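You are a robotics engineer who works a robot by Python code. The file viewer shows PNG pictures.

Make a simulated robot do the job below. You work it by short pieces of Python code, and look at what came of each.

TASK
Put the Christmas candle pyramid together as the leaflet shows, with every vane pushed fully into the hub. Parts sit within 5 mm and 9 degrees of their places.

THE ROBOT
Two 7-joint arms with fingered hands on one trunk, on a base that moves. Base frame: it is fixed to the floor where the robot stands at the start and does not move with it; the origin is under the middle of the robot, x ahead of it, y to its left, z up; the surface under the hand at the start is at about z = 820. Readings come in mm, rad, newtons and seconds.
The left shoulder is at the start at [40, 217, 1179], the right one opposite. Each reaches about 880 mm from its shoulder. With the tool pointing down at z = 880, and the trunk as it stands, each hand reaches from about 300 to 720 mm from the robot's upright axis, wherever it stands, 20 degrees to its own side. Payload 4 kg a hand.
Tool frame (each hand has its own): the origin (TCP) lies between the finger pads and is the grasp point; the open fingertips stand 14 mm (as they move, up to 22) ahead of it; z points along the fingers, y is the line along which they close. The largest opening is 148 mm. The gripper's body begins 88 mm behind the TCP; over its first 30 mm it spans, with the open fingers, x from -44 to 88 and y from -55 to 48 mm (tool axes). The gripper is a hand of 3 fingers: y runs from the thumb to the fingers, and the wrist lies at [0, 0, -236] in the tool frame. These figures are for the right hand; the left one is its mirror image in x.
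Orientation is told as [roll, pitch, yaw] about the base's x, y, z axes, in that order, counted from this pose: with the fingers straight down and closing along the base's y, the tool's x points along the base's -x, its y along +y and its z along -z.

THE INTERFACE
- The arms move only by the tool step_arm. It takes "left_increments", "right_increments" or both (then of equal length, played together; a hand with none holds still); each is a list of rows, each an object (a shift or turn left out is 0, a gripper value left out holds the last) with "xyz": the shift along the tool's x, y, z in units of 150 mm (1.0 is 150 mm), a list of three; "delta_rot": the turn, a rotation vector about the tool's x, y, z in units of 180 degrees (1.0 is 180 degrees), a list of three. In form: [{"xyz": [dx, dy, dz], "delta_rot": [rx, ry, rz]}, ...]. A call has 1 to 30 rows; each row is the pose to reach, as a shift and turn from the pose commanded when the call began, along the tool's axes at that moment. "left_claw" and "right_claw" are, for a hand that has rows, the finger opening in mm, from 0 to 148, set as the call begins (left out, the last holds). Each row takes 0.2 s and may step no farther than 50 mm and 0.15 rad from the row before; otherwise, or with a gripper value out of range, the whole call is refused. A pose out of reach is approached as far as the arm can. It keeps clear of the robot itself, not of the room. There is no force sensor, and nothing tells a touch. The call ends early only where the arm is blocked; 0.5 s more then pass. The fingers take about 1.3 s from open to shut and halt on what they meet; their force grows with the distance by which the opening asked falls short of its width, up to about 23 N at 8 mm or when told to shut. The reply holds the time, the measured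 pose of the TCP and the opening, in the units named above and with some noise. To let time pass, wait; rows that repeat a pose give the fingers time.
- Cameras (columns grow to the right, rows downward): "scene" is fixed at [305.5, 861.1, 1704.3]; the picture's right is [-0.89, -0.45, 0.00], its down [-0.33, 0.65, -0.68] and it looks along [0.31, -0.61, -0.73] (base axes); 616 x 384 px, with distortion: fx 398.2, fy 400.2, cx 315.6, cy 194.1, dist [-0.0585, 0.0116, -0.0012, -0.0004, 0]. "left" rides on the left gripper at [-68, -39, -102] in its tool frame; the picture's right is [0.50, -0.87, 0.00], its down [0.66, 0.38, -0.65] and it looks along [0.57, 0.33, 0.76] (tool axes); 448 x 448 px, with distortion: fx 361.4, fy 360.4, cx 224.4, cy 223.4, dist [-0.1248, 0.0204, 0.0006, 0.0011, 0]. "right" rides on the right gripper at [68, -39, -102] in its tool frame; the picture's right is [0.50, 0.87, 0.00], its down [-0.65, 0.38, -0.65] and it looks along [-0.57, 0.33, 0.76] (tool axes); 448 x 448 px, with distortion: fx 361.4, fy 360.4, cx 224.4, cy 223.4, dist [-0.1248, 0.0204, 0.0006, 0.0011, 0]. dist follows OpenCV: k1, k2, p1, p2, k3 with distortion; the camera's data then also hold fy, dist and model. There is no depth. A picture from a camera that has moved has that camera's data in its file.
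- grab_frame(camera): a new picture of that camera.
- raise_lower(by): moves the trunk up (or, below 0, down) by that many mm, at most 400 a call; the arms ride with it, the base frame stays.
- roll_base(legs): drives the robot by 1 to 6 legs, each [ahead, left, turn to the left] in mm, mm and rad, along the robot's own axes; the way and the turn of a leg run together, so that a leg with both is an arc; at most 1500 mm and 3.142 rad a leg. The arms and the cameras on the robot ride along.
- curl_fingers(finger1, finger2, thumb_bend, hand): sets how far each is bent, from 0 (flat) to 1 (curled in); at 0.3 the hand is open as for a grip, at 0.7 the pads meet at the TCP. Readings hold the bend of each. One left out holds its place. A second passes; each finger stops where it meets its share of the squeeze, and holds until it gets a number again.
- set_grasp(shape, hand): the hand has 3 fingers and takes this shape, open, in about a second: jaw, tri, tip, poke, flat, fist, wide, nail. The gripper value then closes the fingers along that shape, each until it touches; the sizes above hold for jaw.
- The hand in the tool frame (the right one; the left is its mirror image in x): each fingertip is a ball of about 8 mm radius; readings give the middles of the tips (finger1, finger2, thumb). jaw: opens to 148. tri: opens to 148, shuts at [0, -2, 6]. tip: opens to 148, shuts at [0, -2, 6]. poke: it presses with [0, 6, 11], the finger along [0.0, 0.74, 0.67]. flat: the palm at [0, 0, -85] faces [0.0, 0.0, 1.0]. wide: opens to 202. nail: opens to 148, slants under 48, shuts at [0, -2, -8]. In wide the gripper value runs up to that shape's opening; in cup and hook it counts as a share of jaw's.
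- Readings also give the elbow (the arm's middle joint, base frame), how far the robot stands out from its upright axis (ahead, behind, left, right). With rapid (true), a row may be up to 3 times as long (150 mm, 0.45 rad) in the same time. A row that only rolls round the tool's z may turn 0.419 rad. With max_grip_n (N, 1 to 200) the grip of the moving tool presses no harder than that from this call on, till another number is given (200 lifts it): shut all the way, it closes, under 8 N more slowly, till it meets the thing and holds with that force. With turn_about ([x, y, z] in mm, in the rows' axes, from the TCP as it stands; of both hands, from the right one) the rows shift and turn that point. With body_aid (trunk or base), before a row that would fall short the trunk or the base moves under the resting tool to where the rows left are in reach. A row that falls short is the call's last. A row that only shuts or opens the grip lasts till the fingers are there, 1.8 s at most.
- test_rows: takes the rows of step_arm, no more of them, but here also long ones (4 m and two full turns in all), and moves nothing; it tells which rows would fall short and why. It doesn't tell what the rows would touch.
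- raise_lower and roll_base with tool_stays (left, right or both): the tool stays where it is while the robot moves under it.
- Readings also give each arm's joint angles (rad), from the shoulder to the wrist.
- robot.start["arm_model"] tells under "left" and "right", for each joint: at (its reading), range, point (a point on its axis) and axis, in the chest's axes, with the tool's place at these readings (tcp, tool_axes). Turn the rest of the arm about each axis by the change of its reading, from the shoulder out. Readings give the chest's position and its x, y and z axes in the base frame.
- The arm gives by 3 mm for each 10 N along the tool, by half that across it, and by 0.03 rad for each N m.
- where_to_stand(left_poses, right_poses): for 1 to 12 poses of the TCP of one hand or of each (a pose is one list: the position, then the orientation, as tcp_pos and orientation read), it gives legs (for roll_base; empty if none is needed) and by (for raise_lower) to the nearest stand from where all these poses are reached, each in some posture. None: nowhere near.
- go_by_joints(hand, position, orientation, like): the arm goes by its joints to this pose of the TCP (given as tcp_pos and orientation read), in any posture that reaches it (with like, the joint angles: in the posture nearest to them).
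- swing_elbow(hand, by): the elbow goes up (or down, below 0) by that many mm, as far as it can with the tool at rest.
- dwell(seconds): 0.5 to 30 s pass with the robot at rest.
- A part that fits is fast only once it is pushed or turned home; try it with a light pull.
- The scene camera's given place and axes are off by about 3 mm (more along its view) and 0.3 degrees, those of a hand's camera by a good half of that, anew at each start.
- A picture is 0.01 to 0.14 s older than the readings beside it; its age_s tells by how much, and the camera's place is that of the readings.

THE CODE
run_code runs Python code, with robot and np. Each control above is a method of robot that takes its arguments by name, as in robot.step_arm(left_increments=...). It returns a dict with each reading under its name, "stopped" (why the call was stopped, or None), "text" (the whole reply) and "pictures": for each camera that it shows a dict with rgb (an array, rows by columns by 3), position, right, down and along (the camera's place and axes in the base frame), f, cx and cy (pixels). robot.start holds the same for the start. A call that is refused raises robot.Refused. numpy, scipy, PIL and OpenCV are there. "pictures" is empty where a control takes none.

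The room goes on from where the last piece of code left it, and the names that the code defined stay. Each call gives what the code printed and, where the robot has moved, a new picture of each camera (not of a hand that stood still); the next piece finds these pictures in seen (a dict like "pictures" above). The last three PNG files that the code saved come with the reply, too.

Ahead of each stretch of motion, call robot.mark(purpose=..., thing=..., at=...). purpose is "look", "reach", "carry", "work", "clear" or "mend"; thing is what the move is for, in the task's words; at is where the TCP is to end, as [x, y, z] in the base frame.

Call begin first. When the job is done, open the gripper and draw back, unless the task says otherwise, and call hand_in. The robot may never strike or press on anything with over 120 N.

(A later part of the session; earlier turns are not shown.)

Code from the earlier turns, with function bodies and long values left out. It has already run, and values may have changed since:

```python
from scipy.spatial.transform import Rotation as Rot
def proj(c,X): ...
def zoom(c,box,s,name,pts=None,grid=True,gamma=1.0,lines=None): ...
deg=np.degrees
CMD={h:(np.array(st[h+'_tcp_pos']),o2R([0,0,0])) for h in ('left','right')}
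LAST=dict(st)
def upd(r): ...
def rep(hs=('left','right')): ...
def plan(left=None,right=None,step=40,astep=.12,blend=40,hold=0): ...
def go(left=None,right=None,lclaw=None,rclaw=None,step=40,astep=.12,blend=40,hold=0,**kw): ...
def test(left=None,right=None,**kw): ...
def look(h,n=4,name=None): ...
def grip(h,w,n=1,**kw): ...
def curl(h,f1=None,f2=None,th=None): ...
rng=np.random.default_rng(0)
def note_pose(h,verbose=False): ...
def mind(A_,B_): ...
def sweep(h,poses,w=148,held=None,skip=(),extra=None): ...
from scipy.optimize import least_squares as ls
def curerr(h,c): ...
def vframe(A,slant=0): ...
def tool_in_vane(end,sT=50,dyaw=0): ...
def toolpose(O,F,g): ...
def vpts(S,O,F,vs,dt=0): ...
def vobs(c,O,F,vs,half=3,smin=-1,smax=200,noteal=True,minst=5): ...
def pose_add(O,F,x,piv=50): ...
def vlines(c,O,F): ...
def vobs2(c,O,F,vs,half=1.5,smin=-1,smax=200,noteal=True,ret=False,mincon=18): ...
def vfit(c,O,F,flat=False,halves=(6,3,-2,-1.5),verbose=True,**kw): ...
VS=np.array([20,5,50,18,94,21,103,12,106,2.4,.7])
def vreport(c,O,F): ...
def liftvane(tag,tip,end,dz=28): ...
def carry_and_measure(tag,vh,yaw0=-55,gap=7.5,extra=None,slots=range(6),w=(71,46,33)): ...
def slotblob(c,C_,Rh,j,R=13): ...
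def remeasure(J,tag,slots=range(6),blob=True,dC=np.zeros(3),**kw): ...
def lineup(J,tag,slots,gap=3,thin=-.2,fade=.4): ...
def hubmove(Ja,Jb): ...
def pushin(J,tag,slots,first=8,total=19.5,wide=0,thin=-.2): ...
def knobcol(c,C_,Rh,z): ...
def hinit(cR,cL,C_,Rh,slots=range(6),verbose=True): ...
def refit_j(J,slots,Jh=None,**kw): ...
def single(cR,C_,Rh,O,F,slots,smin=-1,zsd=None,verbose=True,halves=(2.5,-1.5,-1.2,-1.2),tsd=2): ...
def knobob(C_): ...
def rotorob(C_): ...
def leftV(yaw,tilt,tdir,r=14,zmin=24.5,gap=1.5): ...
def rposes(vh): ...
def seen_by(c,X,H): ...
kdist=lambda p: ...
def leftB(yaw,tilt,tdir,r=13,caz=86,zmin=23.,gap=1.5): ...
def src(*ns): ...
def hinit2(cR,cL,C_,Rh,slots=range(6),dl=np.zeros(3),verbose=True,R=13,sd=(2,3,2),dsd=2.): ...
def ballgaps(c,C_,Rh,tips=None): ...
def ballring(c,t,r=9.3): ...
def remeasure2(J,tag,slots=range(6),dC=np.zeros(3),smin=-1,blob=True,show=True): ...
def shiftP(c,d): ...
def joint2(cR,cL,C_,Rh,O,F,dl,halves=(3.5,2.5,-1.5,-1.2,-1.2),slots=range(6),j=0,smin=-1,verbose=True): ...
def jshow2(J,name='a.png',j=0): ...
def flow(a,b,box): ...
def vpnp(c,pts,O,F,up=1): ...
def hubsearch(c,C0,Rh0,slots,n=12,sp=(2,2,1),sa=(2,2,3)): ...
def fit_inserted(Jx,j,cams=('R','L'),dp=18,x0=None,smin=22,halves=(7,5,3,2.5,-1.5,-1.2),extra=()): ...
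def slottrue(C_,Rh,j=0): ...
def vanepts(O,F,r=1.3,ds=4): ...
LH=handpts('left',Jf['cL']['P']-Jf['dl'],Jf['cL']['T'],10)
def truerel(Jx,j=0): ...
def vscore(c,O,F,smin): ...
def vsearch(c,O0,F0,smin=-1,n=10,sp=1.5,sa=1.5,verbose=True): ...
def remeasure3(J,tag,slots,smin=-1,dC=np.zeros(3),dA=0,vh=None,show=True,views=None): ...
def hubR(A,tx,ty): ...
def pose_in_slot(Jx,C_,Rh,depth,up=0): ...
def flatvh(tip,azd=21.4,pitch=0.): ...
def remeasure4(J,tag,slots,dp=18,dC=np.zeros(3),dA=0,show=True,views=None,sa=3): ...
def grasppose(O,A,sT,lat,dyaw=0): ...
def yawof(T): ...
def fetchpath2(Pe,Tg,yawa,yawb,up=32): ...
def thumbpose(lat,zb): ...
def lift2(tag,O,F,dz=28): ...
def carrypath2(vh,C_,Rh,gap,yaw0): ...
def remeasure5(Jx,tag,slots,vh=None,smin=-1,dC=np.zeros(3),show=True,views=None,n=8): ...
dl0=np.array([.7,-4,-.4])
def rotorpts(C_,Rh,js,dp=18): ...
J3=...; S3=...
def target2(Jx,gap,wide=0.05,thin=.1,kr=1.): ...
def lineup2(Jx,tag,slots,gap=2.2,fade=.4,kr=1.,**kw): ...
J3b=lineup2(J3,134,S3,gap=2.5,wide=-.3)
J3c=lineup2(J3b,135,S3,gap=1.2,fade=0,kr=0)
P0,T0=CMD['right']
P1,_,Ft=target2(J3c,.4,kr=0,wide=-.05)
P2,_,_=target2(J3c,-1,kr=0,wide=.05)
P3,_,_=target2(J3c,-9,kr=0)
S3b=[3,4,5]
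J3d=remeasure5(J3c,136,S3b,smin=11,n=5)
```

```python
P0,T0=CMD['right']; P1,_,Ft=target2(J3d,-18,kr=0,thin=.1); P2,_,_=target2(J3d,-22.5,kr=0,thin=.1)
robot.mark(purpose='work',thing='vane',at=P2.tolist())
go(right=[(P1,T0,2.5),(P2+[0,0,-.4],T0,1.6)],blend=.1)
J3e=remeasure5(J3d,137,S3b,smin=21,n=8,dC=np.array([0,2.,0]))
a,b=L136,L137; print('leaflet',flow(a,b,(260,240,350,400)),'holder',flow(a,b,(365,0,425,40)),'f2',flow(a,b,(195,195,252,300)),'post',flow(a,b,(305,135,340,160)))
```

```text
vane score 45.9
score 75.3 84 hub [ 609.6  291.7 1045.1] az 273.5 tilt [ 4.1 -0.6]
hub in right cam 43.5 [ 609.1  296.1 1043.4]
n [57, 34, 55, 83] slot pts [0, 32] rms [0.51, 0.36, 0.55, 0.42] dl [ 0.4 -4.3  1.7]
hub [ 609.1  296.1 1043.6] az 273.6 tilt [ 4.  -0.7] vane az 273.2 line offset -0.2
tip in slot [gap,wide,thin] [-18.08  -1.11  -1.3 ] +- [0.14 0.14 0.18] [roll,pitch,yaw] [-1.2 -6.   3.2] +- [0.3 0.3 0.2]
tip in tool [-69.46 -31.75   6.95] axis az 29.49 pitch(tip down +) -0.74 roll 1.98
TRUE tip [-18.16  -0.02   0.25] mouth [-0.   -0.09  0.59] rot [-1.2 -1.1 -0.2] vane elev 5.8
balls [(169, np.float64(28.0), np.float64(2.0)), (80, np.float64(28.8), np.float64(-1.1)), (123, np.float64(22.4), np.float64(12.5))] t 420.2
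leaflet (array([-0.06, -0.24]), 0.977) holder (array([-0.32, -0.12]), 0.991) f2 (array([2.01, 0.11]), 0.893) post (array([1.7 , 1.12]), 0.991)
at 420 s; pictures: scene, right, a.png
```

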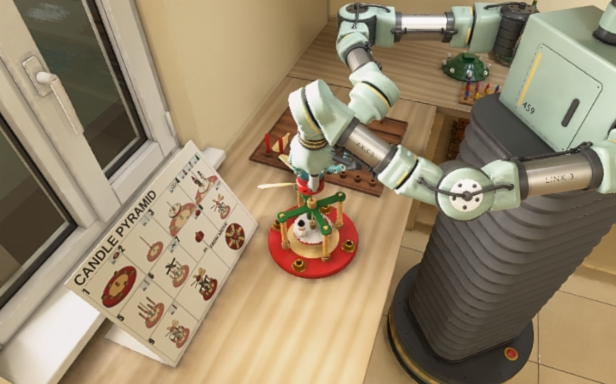

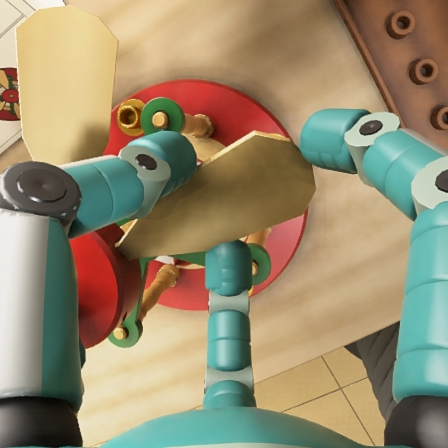

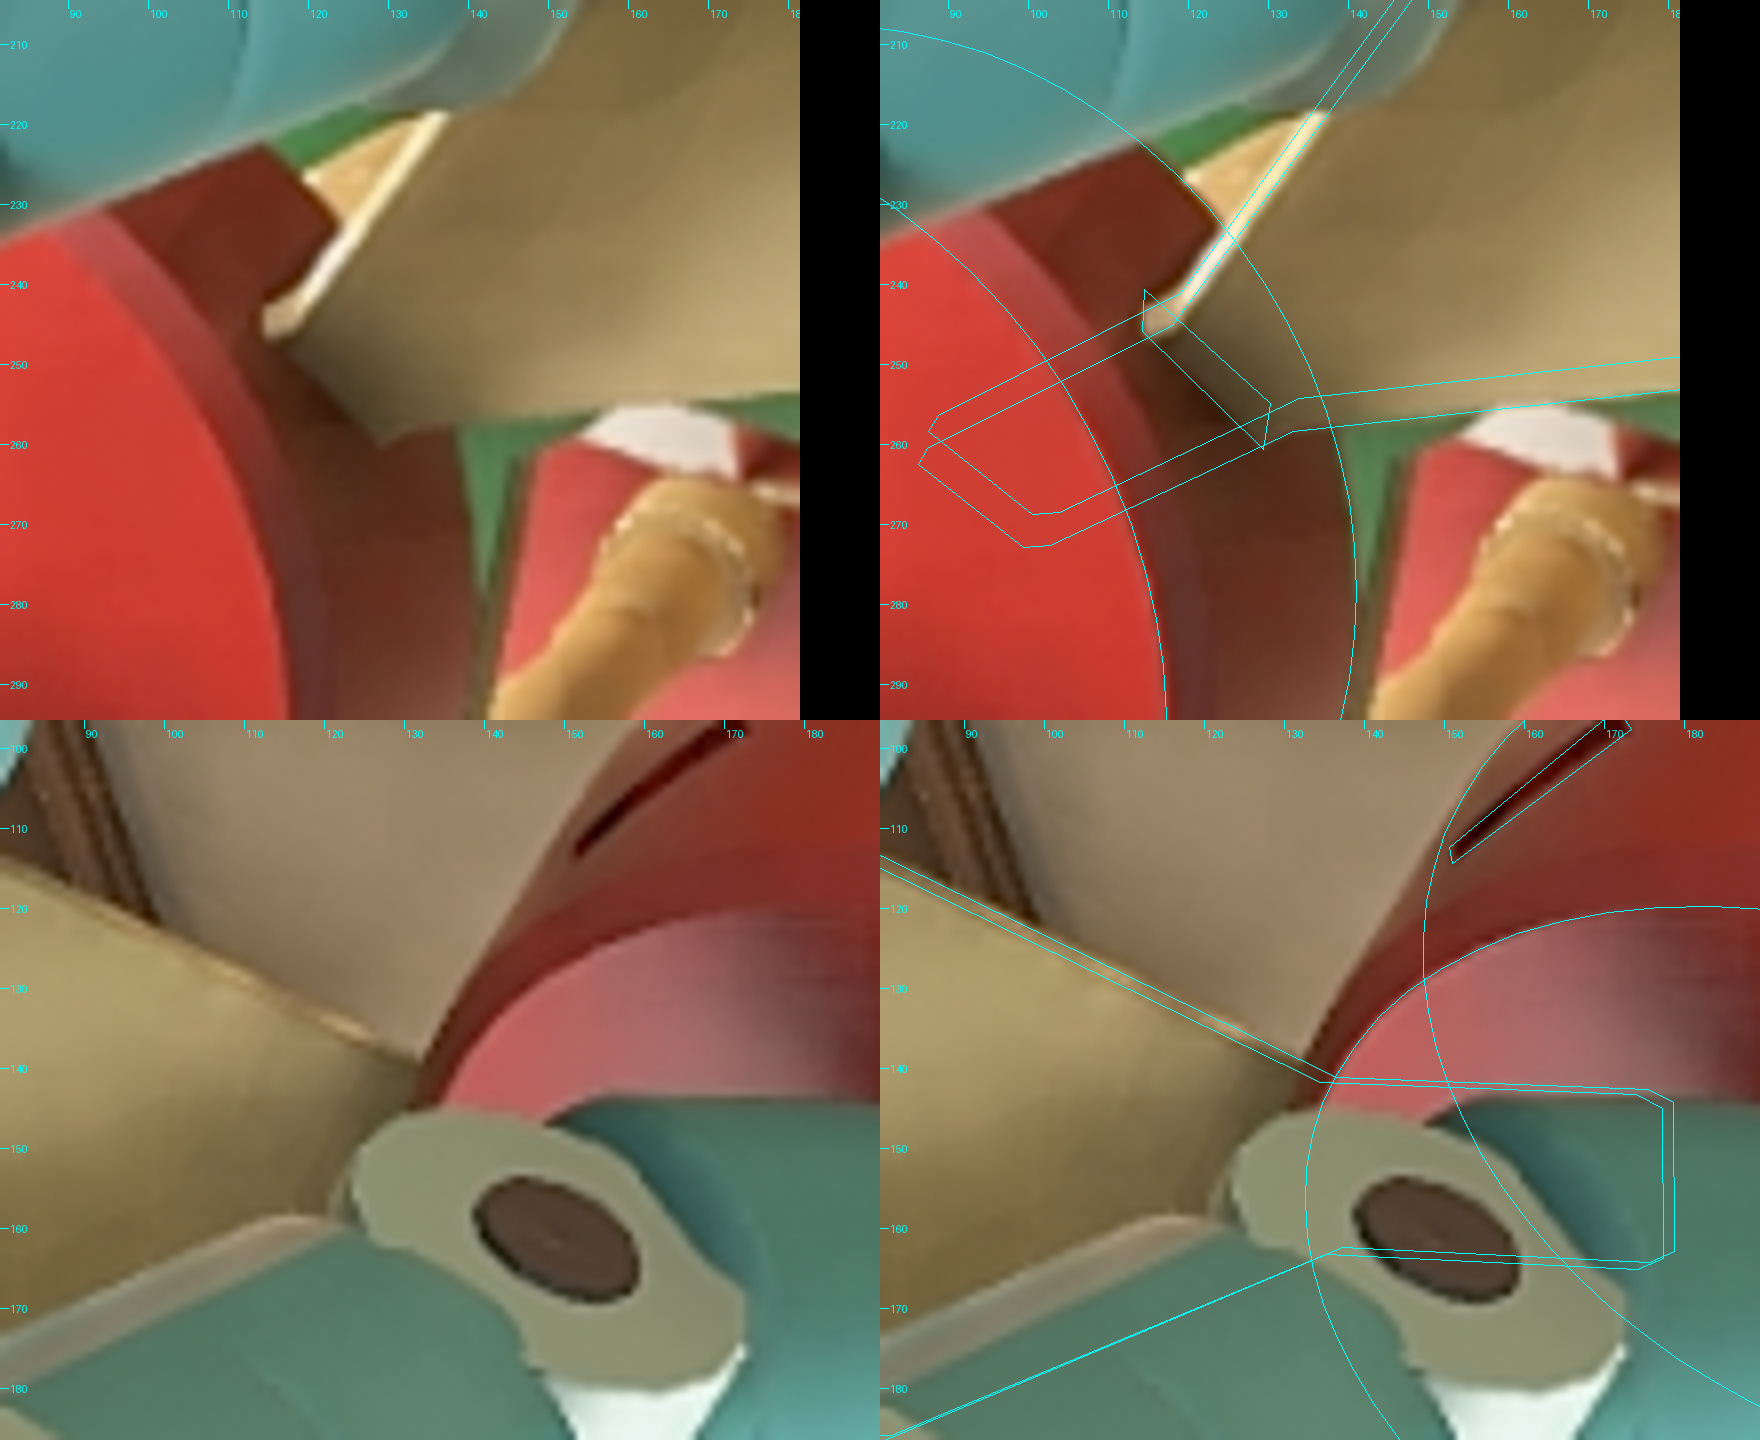

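```python
def swing2(Jx,A1,tilt1,C1=(607.3,292.3),depth=18.3):
    A0=deg(np.arctan2(Jx['Rh'][1,0],Jx['Rh'][0,0]))%360; t0=deg(Jx['Rh'][:2,2]); W=[]
    for t,k in((.04,.45),(.3,.75),(.65,.9),(1,1)):
        C_=np.r_[Jx['C'][:2]+(np.array(C1)-Jx['C'][:2])*k,Jx['C'][2]]; tl=t0+(np.array(tilt1)-t0)*t
        W.append((*pose_in_slot(Jx,C_,hubR(A0+(A1-A0)*t,*tl),depth,up=-1),3 if t<.1 else 11))
    return W
W=swing2(J3e,330.5,(3.6,1.5)); ps=plan(right=W,astep=.075,blend=3)['right']
sweep('right',ps,[58,55,28],extra=dict(LH=LH)); r=test(right=W,astep=.075,blend=3)
print(min(mind(LH,rotorpts(np.array([607.5,292.5,1045.]),hubR(A_,*t_),[1,2])) for A_ in range(270,335,10) for t_ in((4,-1),(3,2))))
if 'every row' in r['text']:
    robot.mark(purpose='work',thing='hub',at=W[-1][0].tolist())
    go(right=W,astep=.075,blend=3)
    J3f=remeasure4(dict(J3e,C=np.array([607.3,292.3,1045]),dl=dl0,Rh=hubR(330,3.6,1)),138,S3b,dp=18.3); rep(('right',))
    for j in(1,2): fit_inserted(J3f,j,dp=17,x0=[0,-2.8,0])
```

```text
closest [('LH', (np.float64(25.1), 0)), ('hub', (np.float64(27.2), 0)), ('pb', (np.float64(55.0), 15)), ('cross', (np.float64(56.0), 15)), ('shaft', (np.float64(56.1), 0))] of 16
16 rows: every row is in reach
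right fingertips at the last pose, as now bent (base frame): [[719.0, 233.0, 1051.0], [659.0, 237.0, 1034.0], [685.0, 272.0, 1059.0]]
15.304850944718911
score 83.9 97 hub [ 609.4  288.3 1044.9] az 332.6 tilt [4.3 1.5]
score 46.0 52 hub [ 608.9  292.5 1045.6] az 342.4 tilt [3.7 1.2]
vane score 55.4
n [64, 21, 55, 96] slot pts [0, 35] rms [0.47, 0.37, 0.31, 0.46] dl [ 1.  -4.2  0.3]
hub [ 608.3  292.6 1044.9] az 332.6 tilt [4.1 1.4] vane az 330.5 line offset 0.8
tip in slot [gap,wide,thin] [-18.38  -0.49  -1.42] +- [0.24 0.36 0.36] [roll,pitch,yaw] [ 1.  -4.4  0.2] +- [0.3 0.3 0.3]
tip in tool [-67.63 -32.09   5.6 ] axis az 30.68 pitch(tip down +) -2.26 roll 2.52
TRUE tip [-18.43   0.62   0.16] mouth [-0.03 -0.42 -0.02] rot [ 0.9  0.5 -3.2] vane elev 0.8
balls [(160, np.float64(28.2), np.float64(2.3)), (82, np.float64(29.9), np.float64(0.0)), (120, np.float64(23.4), np.float64(14.1))] t 424.0
right tips in vane [[112.7, 7.0, 2.4], [57.4, -24.2, 2.6], [63.8, 26.0, 1.5]]
right tcp [ 684.4  250.  1054.6] err [-1.11  0.35 -0.84] rot err [-0.02 -0.27 -0.06] w 37.3 q [1.093, 0.716, -0.97, 1.871, 1.501, -1.88, -2.398]
t 424.0 base [112.7, -26.7, 0.798] chest [118.3, -23.6, 1292.3]
slot 1 n [75, 4] rms 0.68 tip [-17.89  -0.55  -0.24] rot [-0.9 -1.6  0.3] sd [0.1 0.  0.2 0.6 0.3 0.1]
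slot 2 n [0, 9] rms 1.46 tip [-13.54   0.06   0.23] rot [ 4.6 -0.2 -0.6] sd [3.1 2.8 0.3 0.4 0.5 4. ]
at 424 s; pictures: scene, right, a.png
```

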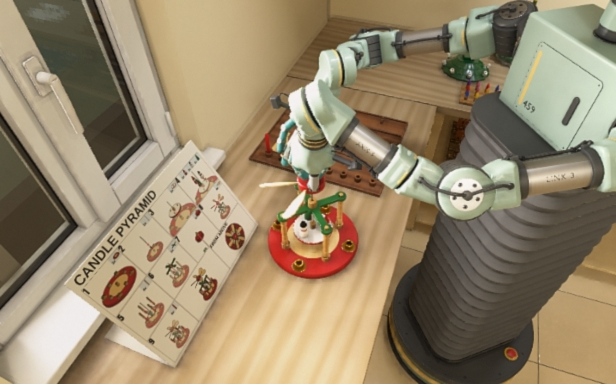

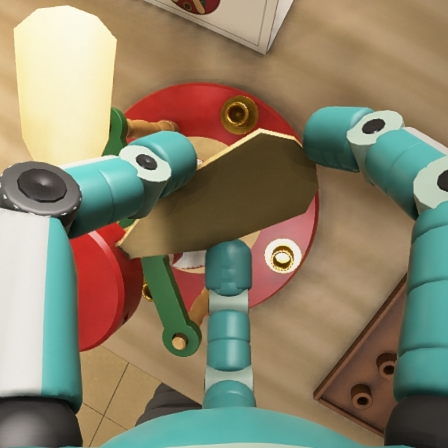

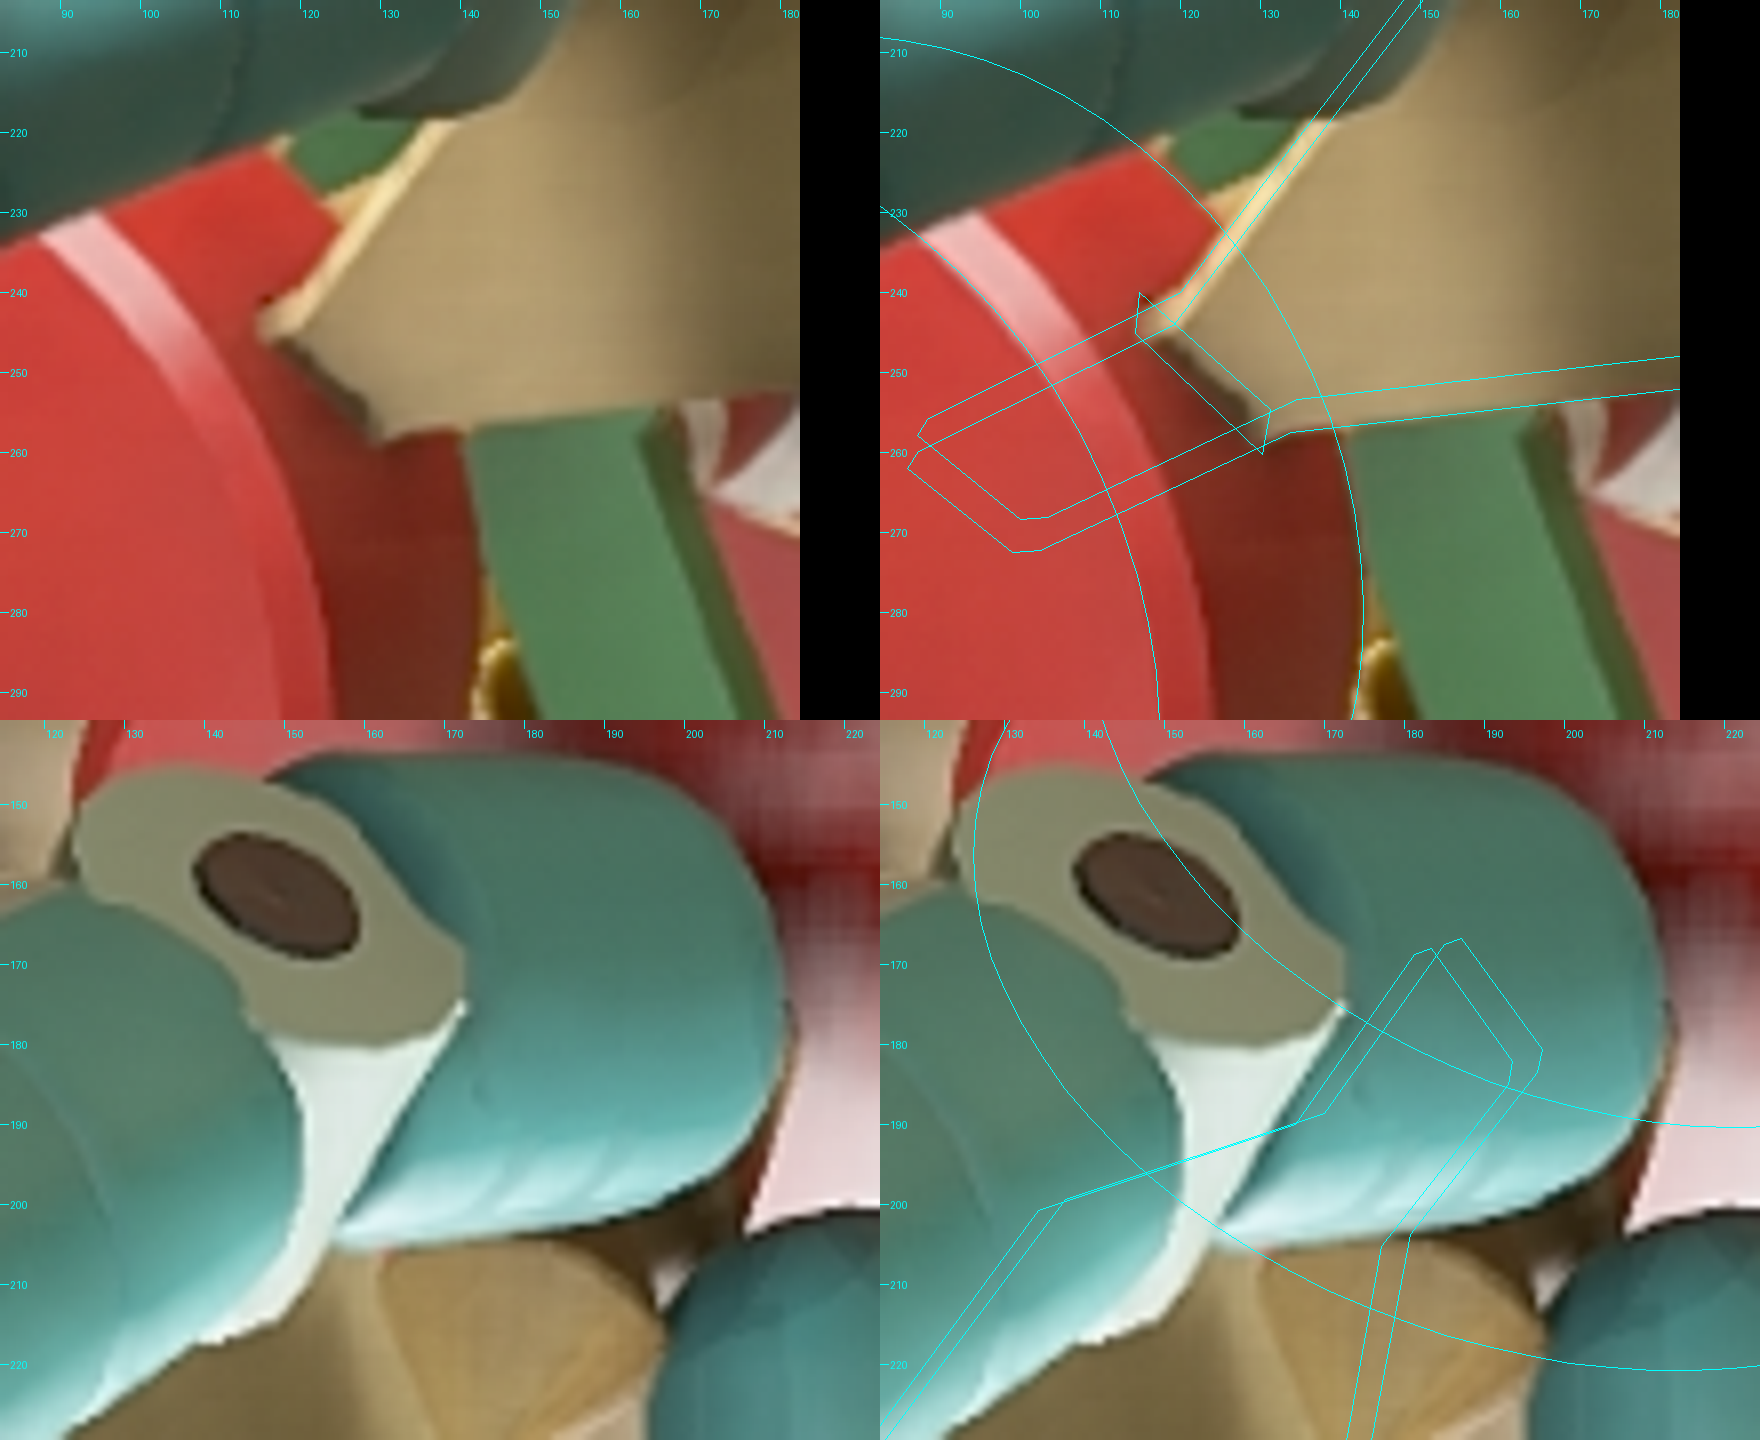

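```python
O5=np.array([701.5,-14.,827.7]); A5=-52.5
Pg,Tg=grasppose(O5,A5,86,0,-6); ya=yawof(CMD['right'][1])%360; yb=yawof(Tg)%360; print(ya,yb,Pg)
W=fetchpath2(Pg+[0,0,48],Tg,ya,yb)
ps=plan(right=W,blend=30,astep=.14)['right']
sweep('right',ps,[84,70,42],extra=dict(LH=LH,rotor=rotorpts(J3f['C'],J3f['Rh'],[1,2]))); sweep('right',ps[2:],[84,70,42],extra=dict(v=vanepts(J3f['O'],J3f['F'])))
sweep('right',ps[-1:],148)
r=test(right=W,blend=30,astep=.14)
if 'every row' in r['text']:
    robot.mark(purpose='clear',thing='vane',at=W[0][0].tolist())
    curl('right',.48,.51,.585)
    robot.mark(purpose='reach',thing='vane',at=W[-1][0].tolist())
    go(right=W,blend=30,astep=.14)
    c=look('right',4,'R139'); cL=look('left',3,'L139'); note_pose('right',True); rep(('right',))
    O,F=vsearch(c,O5,vframe(A5),n=12,sp=2,sa=1.5); print(O,deg(np.arctan2(F[1,0],F[0,0])),deg(F[2,:2]))
    zoom(c,(60,20,400,300),4,'a.png',lines=vlines(c,O,F))
```

```text
184.96108839786012 151.5 [753.85 -82.23 834.9 ]
closest [('cand1', (np.float64(23.7), 10)), ('LH', (np.float64(29.5), 0)), ('hub', (np.float64(32.6), 0)), ('cand2', (np.float64(42.0), 11)), ('rotor', (np.float64(43.3), 0))] of 15
closest [('cand1', (np.float64(23.7), 8)), ('v', (np.float64(23.8), 0)), ('hub', (np.float64(40.3), 0)), ('cand2', (np.float64(42.0), 9)), ('shaft', (np.float64(68.5), 0))] of 13
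closest [('cand2', (np.float64(38.9), 0)), ('cand1', (np.float64(53.8), 0)), ('csk2', (np.float64(57.8), 0)), ('cand3', (np.float64(58.2), 0)), ('csk1', (np.float64(67.3), 0))] of 1
15 rows: every row is in reach
right fingertips at the last pose, as now bent (base frame): [[774.0, -115.0, 876.0], [718.0, -84.0, 877.0], [764.0, -63.0, 877.0]]
right width 53.0 [[41.8, 23.6, 5.9], [-37.0, 21.6, 5.7], [-0.1, -30.0, 5.9]] [0.48, 0.51, 0.58] t 425.0
right cam-cmd [-0.06  1.34 -0.61] [ 0.15 -0.15  0.01] read-cmd [-1.25 -0.37  0.7 ]
right tcp [752.6 -82.6 883.6] err [-1.2  -0.44  0.71] rot err [ 0.16 -0.02 -0.06] w 53.4 q [0.684, 1.25, -0.976, 1.637, 1.763, -1.581, -2.609]
t 429.1 base [112.7, -26.7, 0.798] chest [118.2, -25.2, 1291.8]
vane score 69.6
[702.17 -14.51 826.76] -50.07865460808628 [-0.54  0.39]
at 429 s; pictures: scene, right, a.png
```

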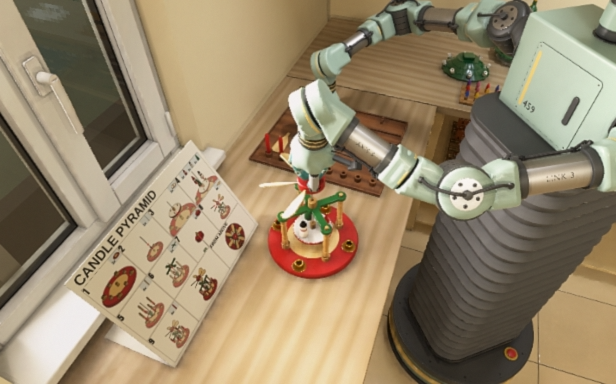

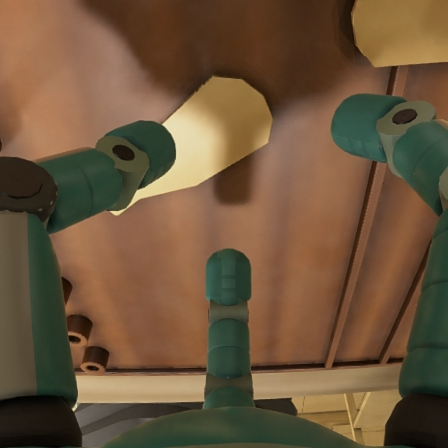

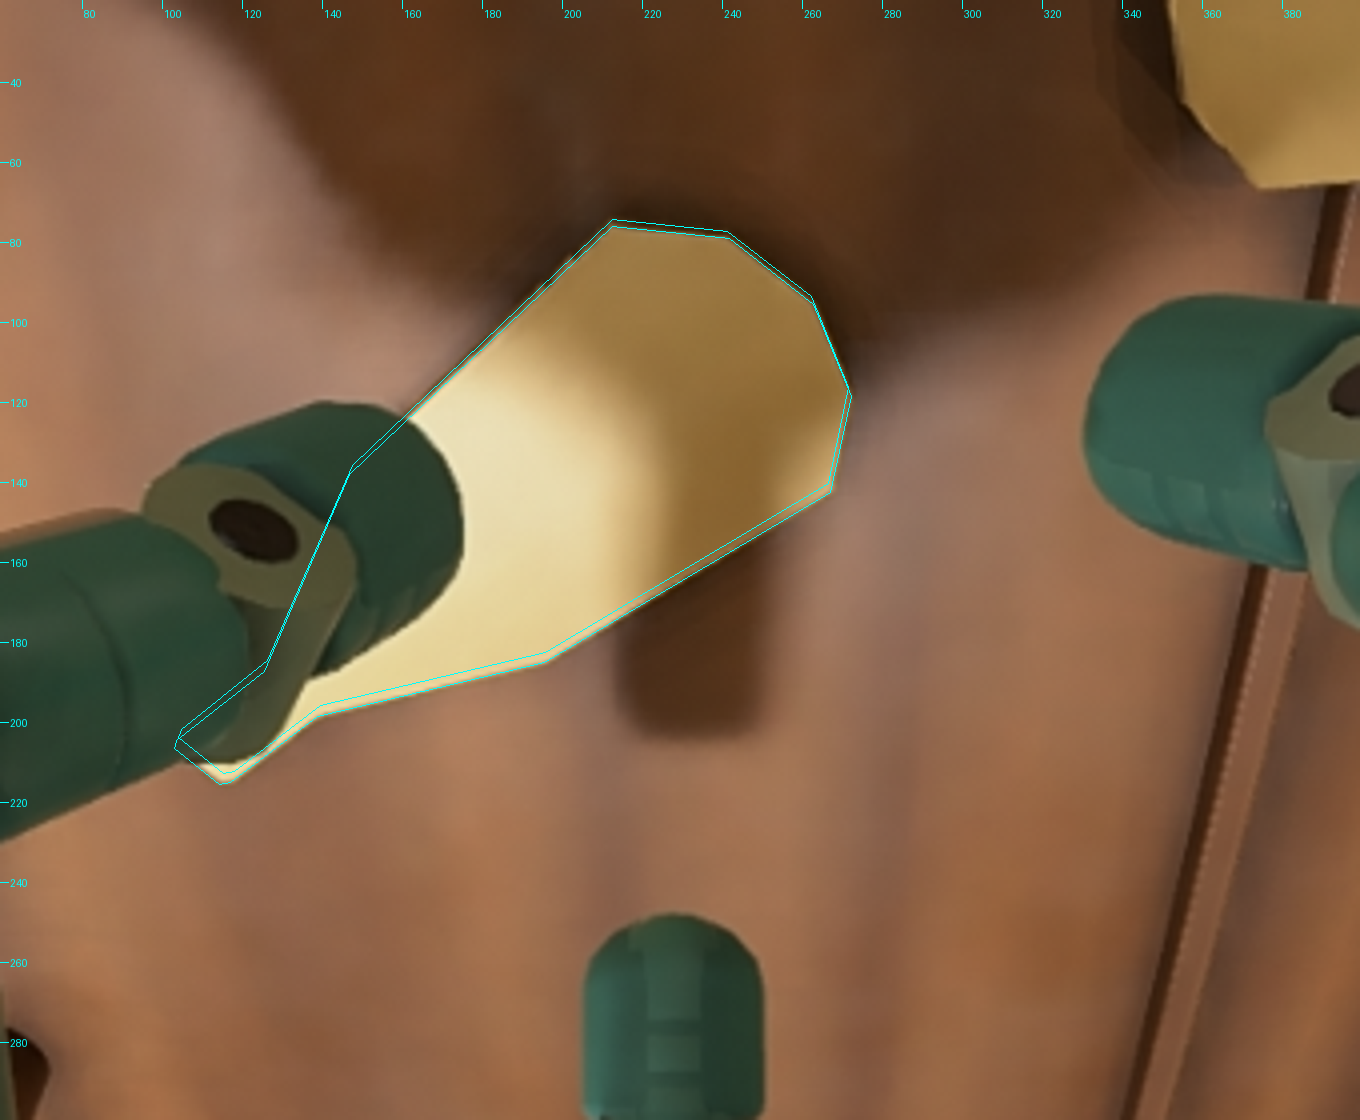

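```python
O5,F5=O.copy(),F.copy()
robot.mark(purpose='reach',thing='vane',at=CMD['right'][0].tolist())
r=upd(robot.set_grasp(shape='nail',hand='right')); print(r['text'])
r=grip('right',52,max_grip_n=12); print(r['text'])
c=look('right',4,'R140'); cs=look('scene',4,'S140'); u=proj(cs,c['P']).astype(int)
zoom(c,(0,60,448,448),4,'a.png',gamma=.7); zoom(cs,(u[0]-30,u[1]-45,u[0]+30,u[1]+20),16,'b.png')
```

```text
time: 430.0
left_tcp_pos: [599.1, 307.4, 1078.6]
left_orientation: [0.279, 0.012, -2.579]
left_width: 11.1
left_shape: jaw
left_bend: [0.67, 0.67, 0.67]
left_fingertips: [[-11.7, 5.9, 5.5], [10.9, 7.0, 6.0], [0.8, -12.8, 5.9]]
left_joint angles: [1.278, -0.206, -0.716, 0.906, 1.801, -2.33, -0.091]
left_elbow: [294.0, 333.1, 1214.2]
right_tcp_pos: [752.8, -82.2, 883.7]
right_orientation: [-0.003, -0.001, 2.643]
right_width: 139.9
right_shape: nail
right_bend: [0.31, 0.31, 0.32]
right_fingertips: [[68.7, 39.8, 6.1], [-69.8, 39.9, 6.1], [0.2, -81.4, 6.5]]
right_joint angles: [0.686, 1.248, -0.976, 1.635, 1.763, -1.583, -2.609]
right_elbow: [607.7, -312.3, 1195.1]
trunk travel left (down, up): [-461.0, 44.0]
robot x, y, heading: [112.7, -26.7, 0.798]
stands out: [647.0, 276.0, 279.0, 627.0]
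chest position: [118.2, -25.2, 1291.8]
chest axes: [[0.6991, 0.715, -0.0044], [-0.715, 0.6991, 0.0026], [0.0049, 0.0013, 1.0]]
right width 51.9 [[28.8, 16.9, -6.1], [-28.7, 17.3, -5.8], [0.3, -34.2, -5.6]] [0.59, 0.59, 0.48] t 432.4
time: 432.4
left_tcp_pos: [599.1, 307.4, 1078.6]
left_orientation: [0.279, 0.012, -2.579]
left_width: 11.1
left_shape: jaw
left_bend: [0.67, 0.67, 0.67]
left_fingertips: [[-11.7, 5.9, 5.5], [10.9, 7.0, 6.0], [0.8, -12.8, 5.9]]
left_joint angles: [1.278, -0.206, -0.716, 0.906, 1.801, -2.33, -0.091]
left_elbow: [294.0, 333.1, 1214.2]
right_tcp_pos: [752.8, -82.3, 883.7]
right_orientation: [-0.003, -0.001, 2.643]
right_width: 51.9
right_shape: nail
right_bend: [0.59, 0.59, 0.48]
right_fingertips: [[28.8, 16.9, -6.1], [-28.7, 17.3, -5.8], [0.3, -34.2, -5.6]]
right_joint angles: [0.686, 1.248, -0.976, 1.637, 1.763, -1.583, -2.609]
right_elbow: [607.7, -312.3, 1195.1]
right joints allow a turn about the tool's z of: [5.585, -0.349]
trunk travel left (down, up): [-461.0, 44.0]
robot x, y, heading: [112.7, -26.7, 0.798]
stands out: [647.0, 276.0, 279.0, 627.0]
chest position: [118.2, -25.2, 1291.8]
chest axes: [[0.6991, 0.715, -0.0044], [-0.715, 0.6991, 0.0026], [0.0049, 0.0013, 1.0]]
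at 432 s; pictures: scene, a.png, b.png
```

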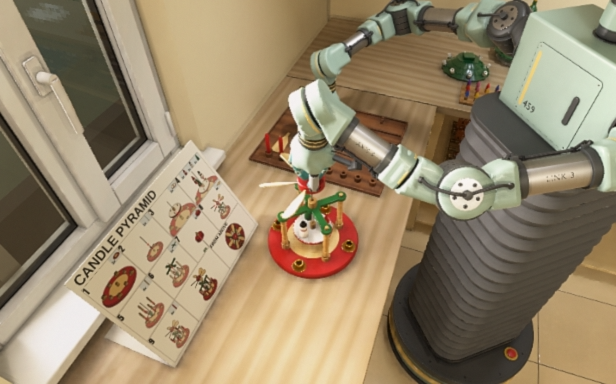

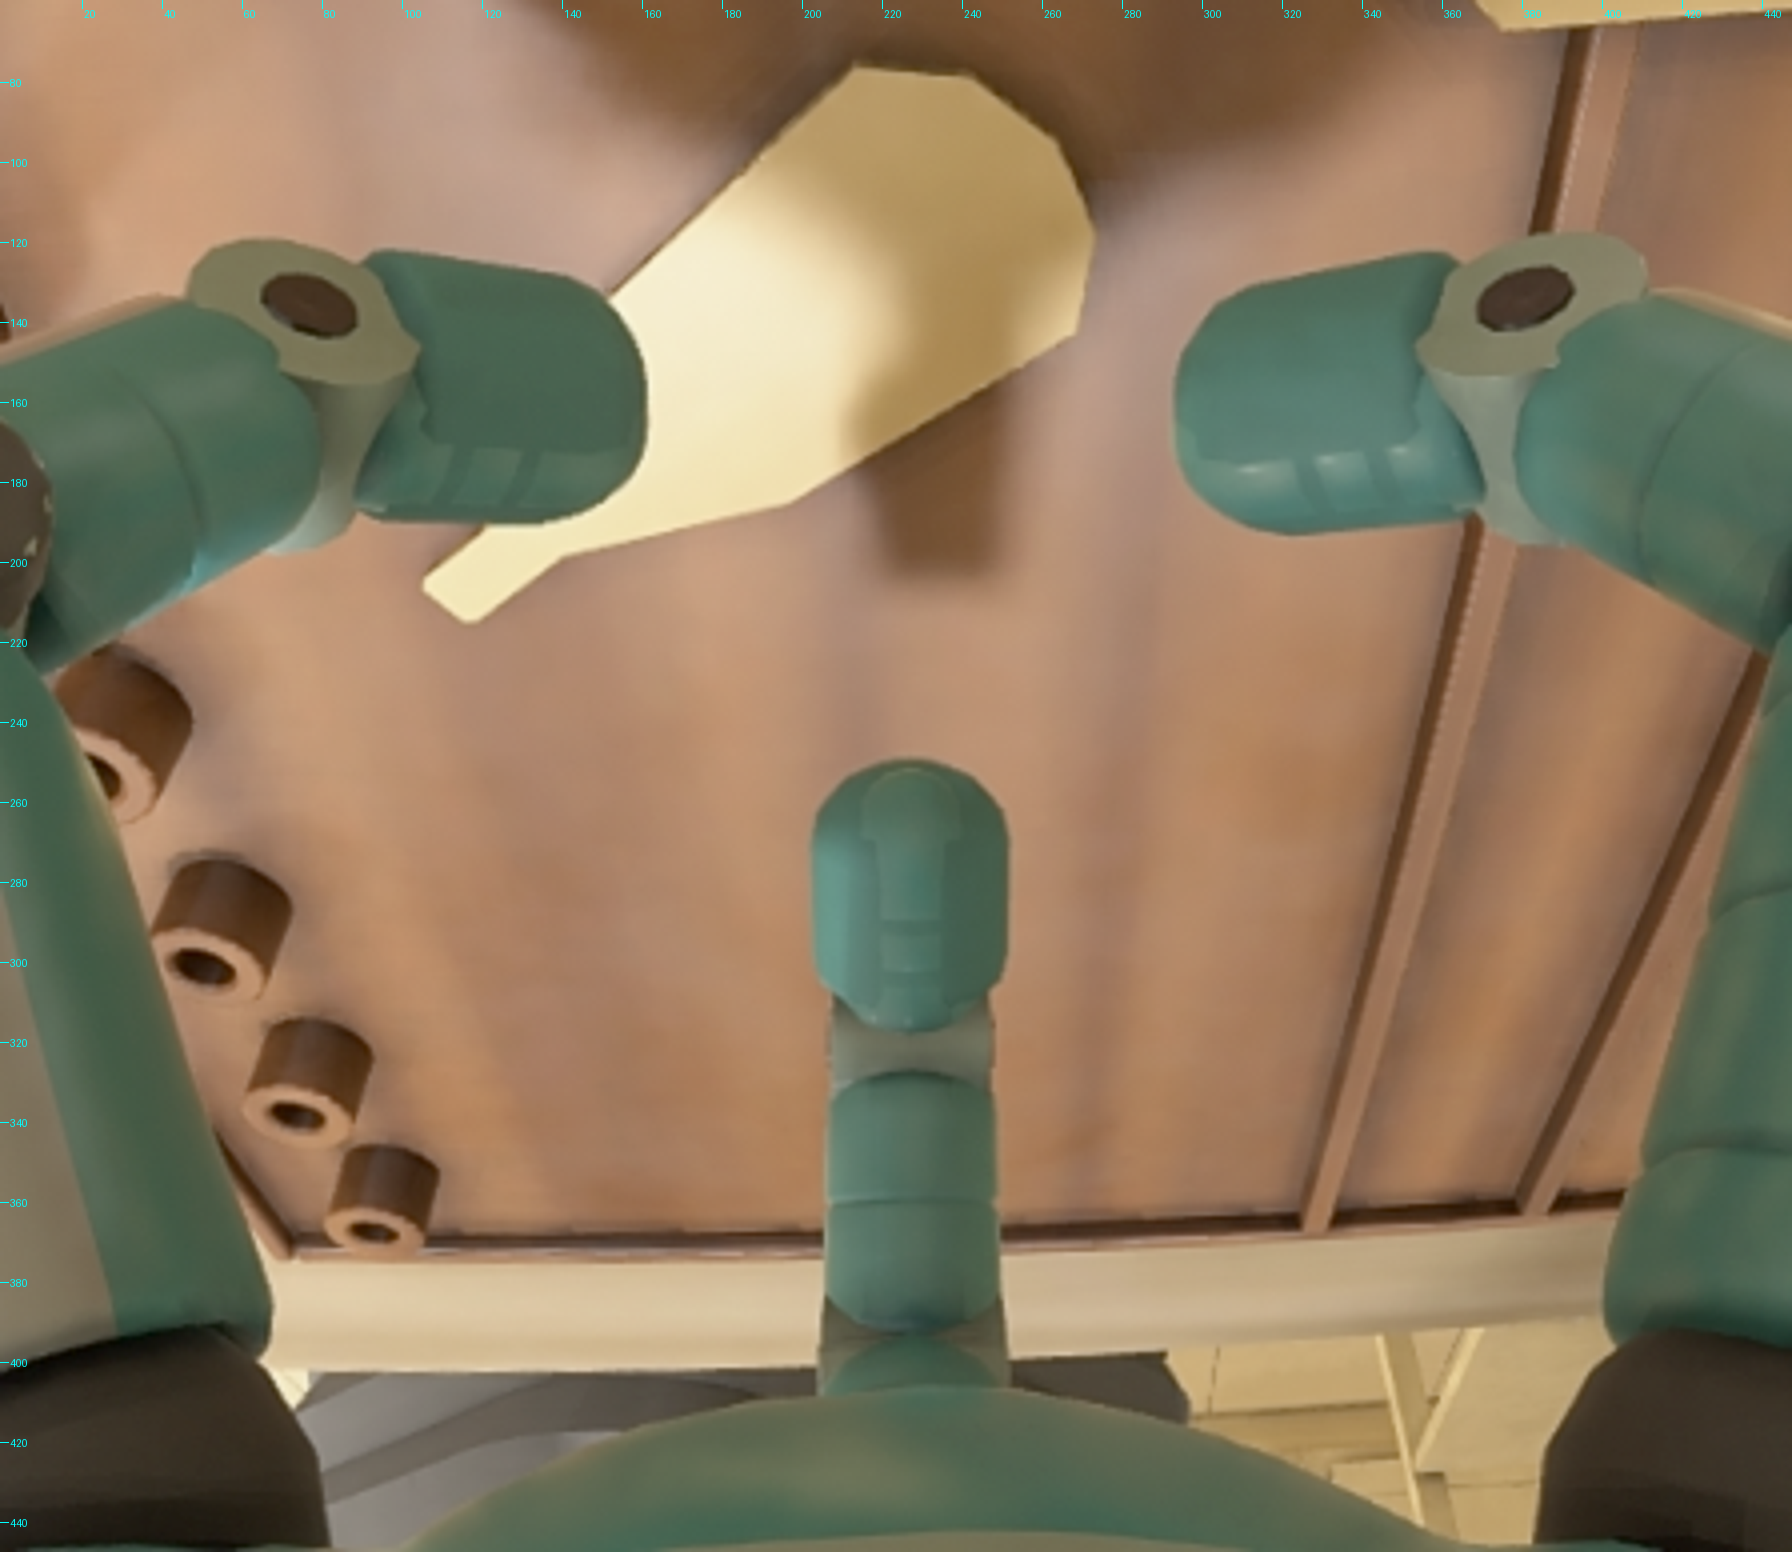

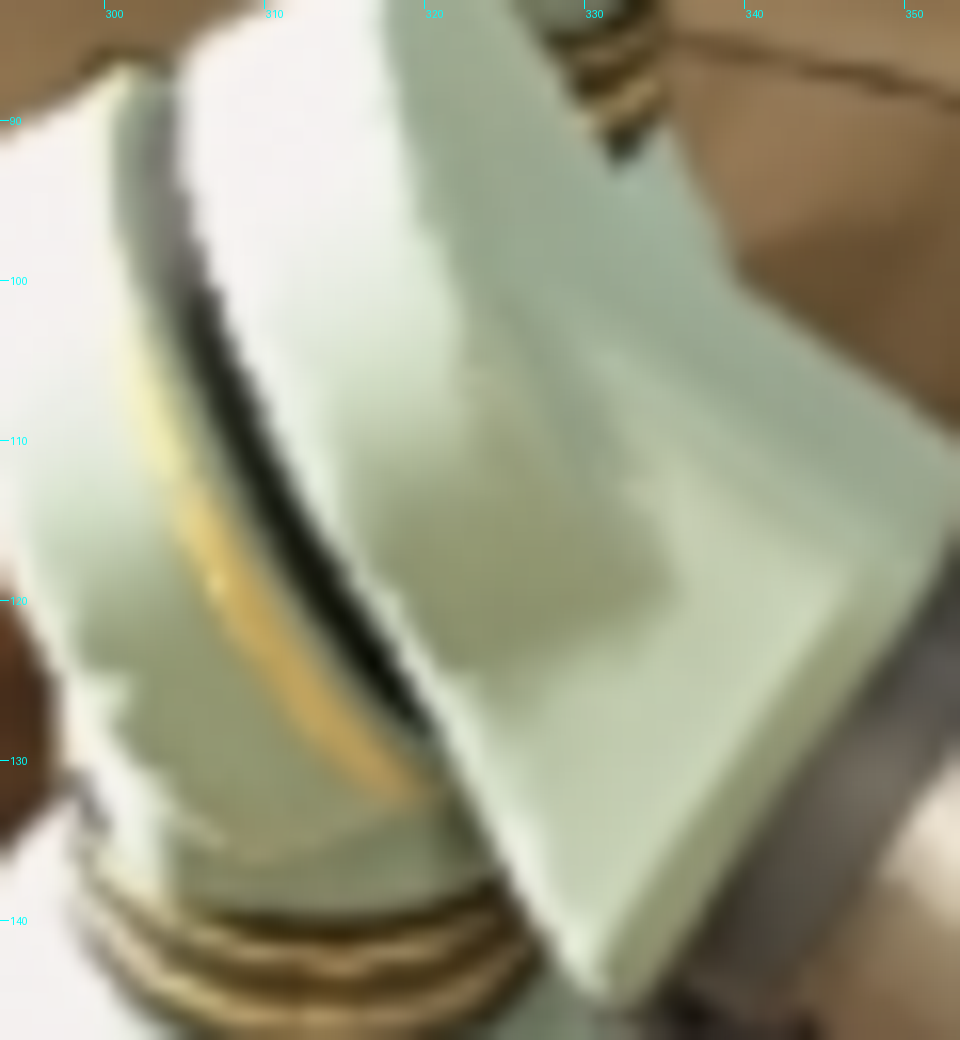

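```python
c=R140; O,F=vsearch(c,O5,F5,n=8,sp=.7,sa=.5); A5=deg(np.arctan2(F[1,0],F[0,0])); print(O,A5,deg(F[2,:2]),c['P'])
zf=(O+F[:,0]*60)[2]; Of,Ff=vfit(c,np.r_[O[:2],zf],vframe(A5),flat=True,halves=(3,2,-1.5)); A5=deg(np.arctan2(Ff[1,0],Ff[0,0])); print(Of,A5)
def nailpose(O,A,sT,lat,dyaw,z):
    F=vframe(A); P,T=toolpose(np.array(O)+F[:,1]*lat,F,tool_in_vane('f1',sT,dyaw)); P[2]=z; return P,T
Pg,Tg=nailpose(Of,A5,83,-1.0,-4,Of[2]-1.25+9)
d=(CMD['right'][0]-c['P'])+.6*curerr('right',c); print(d)
robot.mark(purpose='reach',thing='vane',at=(Pg+d-[0,0,9]).tolist())
go(right=[(Pg+d,Tg,12)],rclaw=48)
c=look('right',4,'R141'); O,F=vsearch(c,Of,Ff,n=8,sp=.7,sa=.5); vreport(c,O,F); print(O,c['P'],LAST['right_fingertips'])
print([(F.T@(c['P']+c['T']@np.array(t)-O)).round(1).tolist() for t in LAST['right_fingertips']])
zoom(c,(20,60,420,340),4,'a.png',lines=vlines(c,O,F))
```

```text
vane score 87.7
[702.46 -15.04 826.7 ] -49.350907830320466 [1.66 3.15] [753.99 -80.6  882.39]
n 94 rms 0.58 sd [0.05 0.05 0.08]
[702.97 -14.68 828.44] -49.95445794171014
[-0.44 -1.14  0.59]
vane score 79.3
tip in tool [-75.22 -37.    10.96] axis az 26.09 pitch(tip down +) 0.47 roll 2.21
[702.6  -14.66 826.47] [756.28 -79.08 837.25] [[28.0, 15.6, -8.3], [-27.0, 16.2, -7.7], [0.5, -32.1, -7.8]]
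[[116.0, -1.1, 18.4], [66.9, -25.9, 19.1], [70.3, 29.6, 17.1]]
at 434 s; pictures: scene, right, a.png
```

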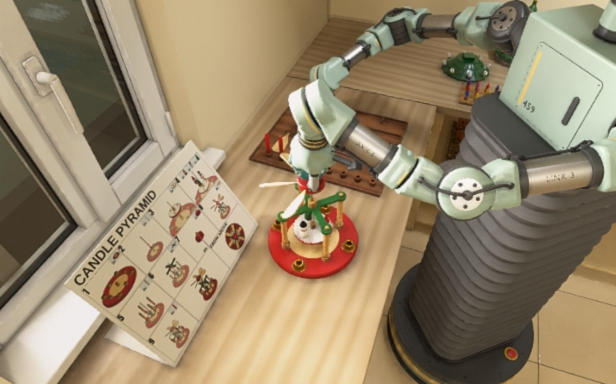

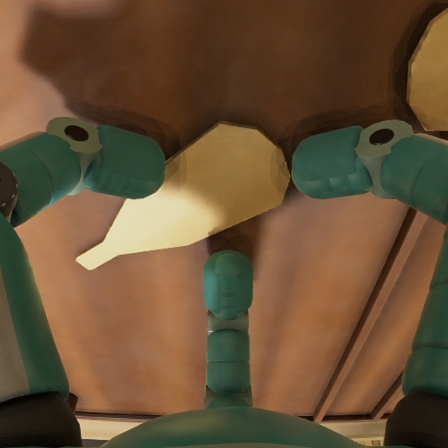

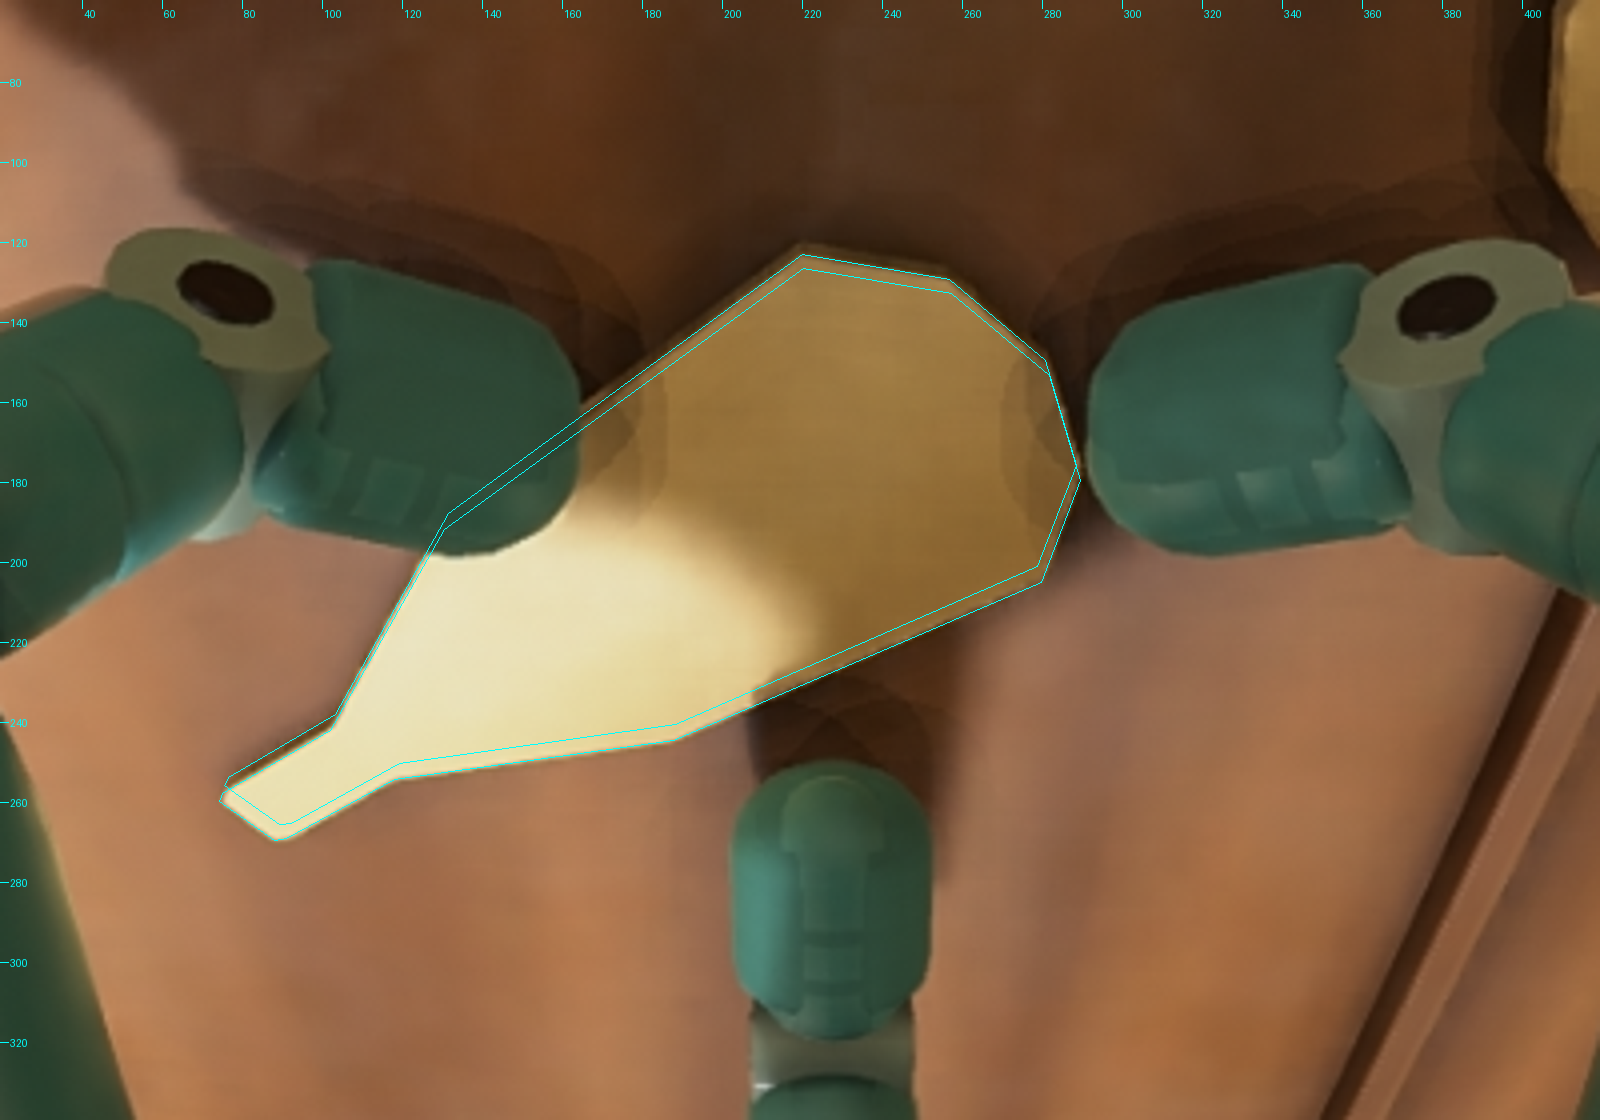

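```python
def vflat(c,O0,A0,n=12,sp=(1,1,1),smin=-1,verbose=True):
    best=None
    for i in range(n):
        O=O0+rng.normal(0,sp)*(i>0); F=vframe(A0+rng.normal(0,.7)*(i>0))
        for hf in ((3,2,-1.5,-1.2),(-2,-1.5,-1.2))[i%2]:
            S,p,nn=vobs(c,O,F,VS,hf,smin=smin) if hf>0 else vobs2(c,O,F,VS,-hf,smin=smin)
            ex=lambda x:np.r_[x[:3],0,0,x[3]]
            s=ls(lambda x:((proj(c,vpts(S,*pose_add(O,F,ex(x)),VS))-p)*nn).sum(1),np.zeros(4),loss='soft_l1',f_scale=.2); O,F=pose_add(O,F,ex(s.x))
        sc=vscore(c,O,F,smin)
        if best is None or sc>best[0]: best=(sc,O,F)
    sc,O,F=best; A_=deg(np.arctan2(F[1,0],F[0,0]))
    if verbose: print('flat score',round(sc,1),O.round(2),round(A_,2))
    return O,F,A_
O,F,A5=vflat(c,O+[0,0,.6],-50); print([(F.T@(c['P']+c['T']@np.array(t)-O)).round(1).tolist() for t in LAST['right_fingertips']],F.T@(c['P']-O))
zoom(c,(60,100,320,290),6,'a.png',lines=vlines(c,O,F),gamma=.7)
```

```text
flat score 102.7 [702.8  -14.99 826.59] -49.75
[[115.5, -2.5, 18.9], [66.2, -26.9, 18.3], [70.0, 28.5, 18.6]] [83.47 -0.59 10.66]
at 434 s; pictures: a.png
```

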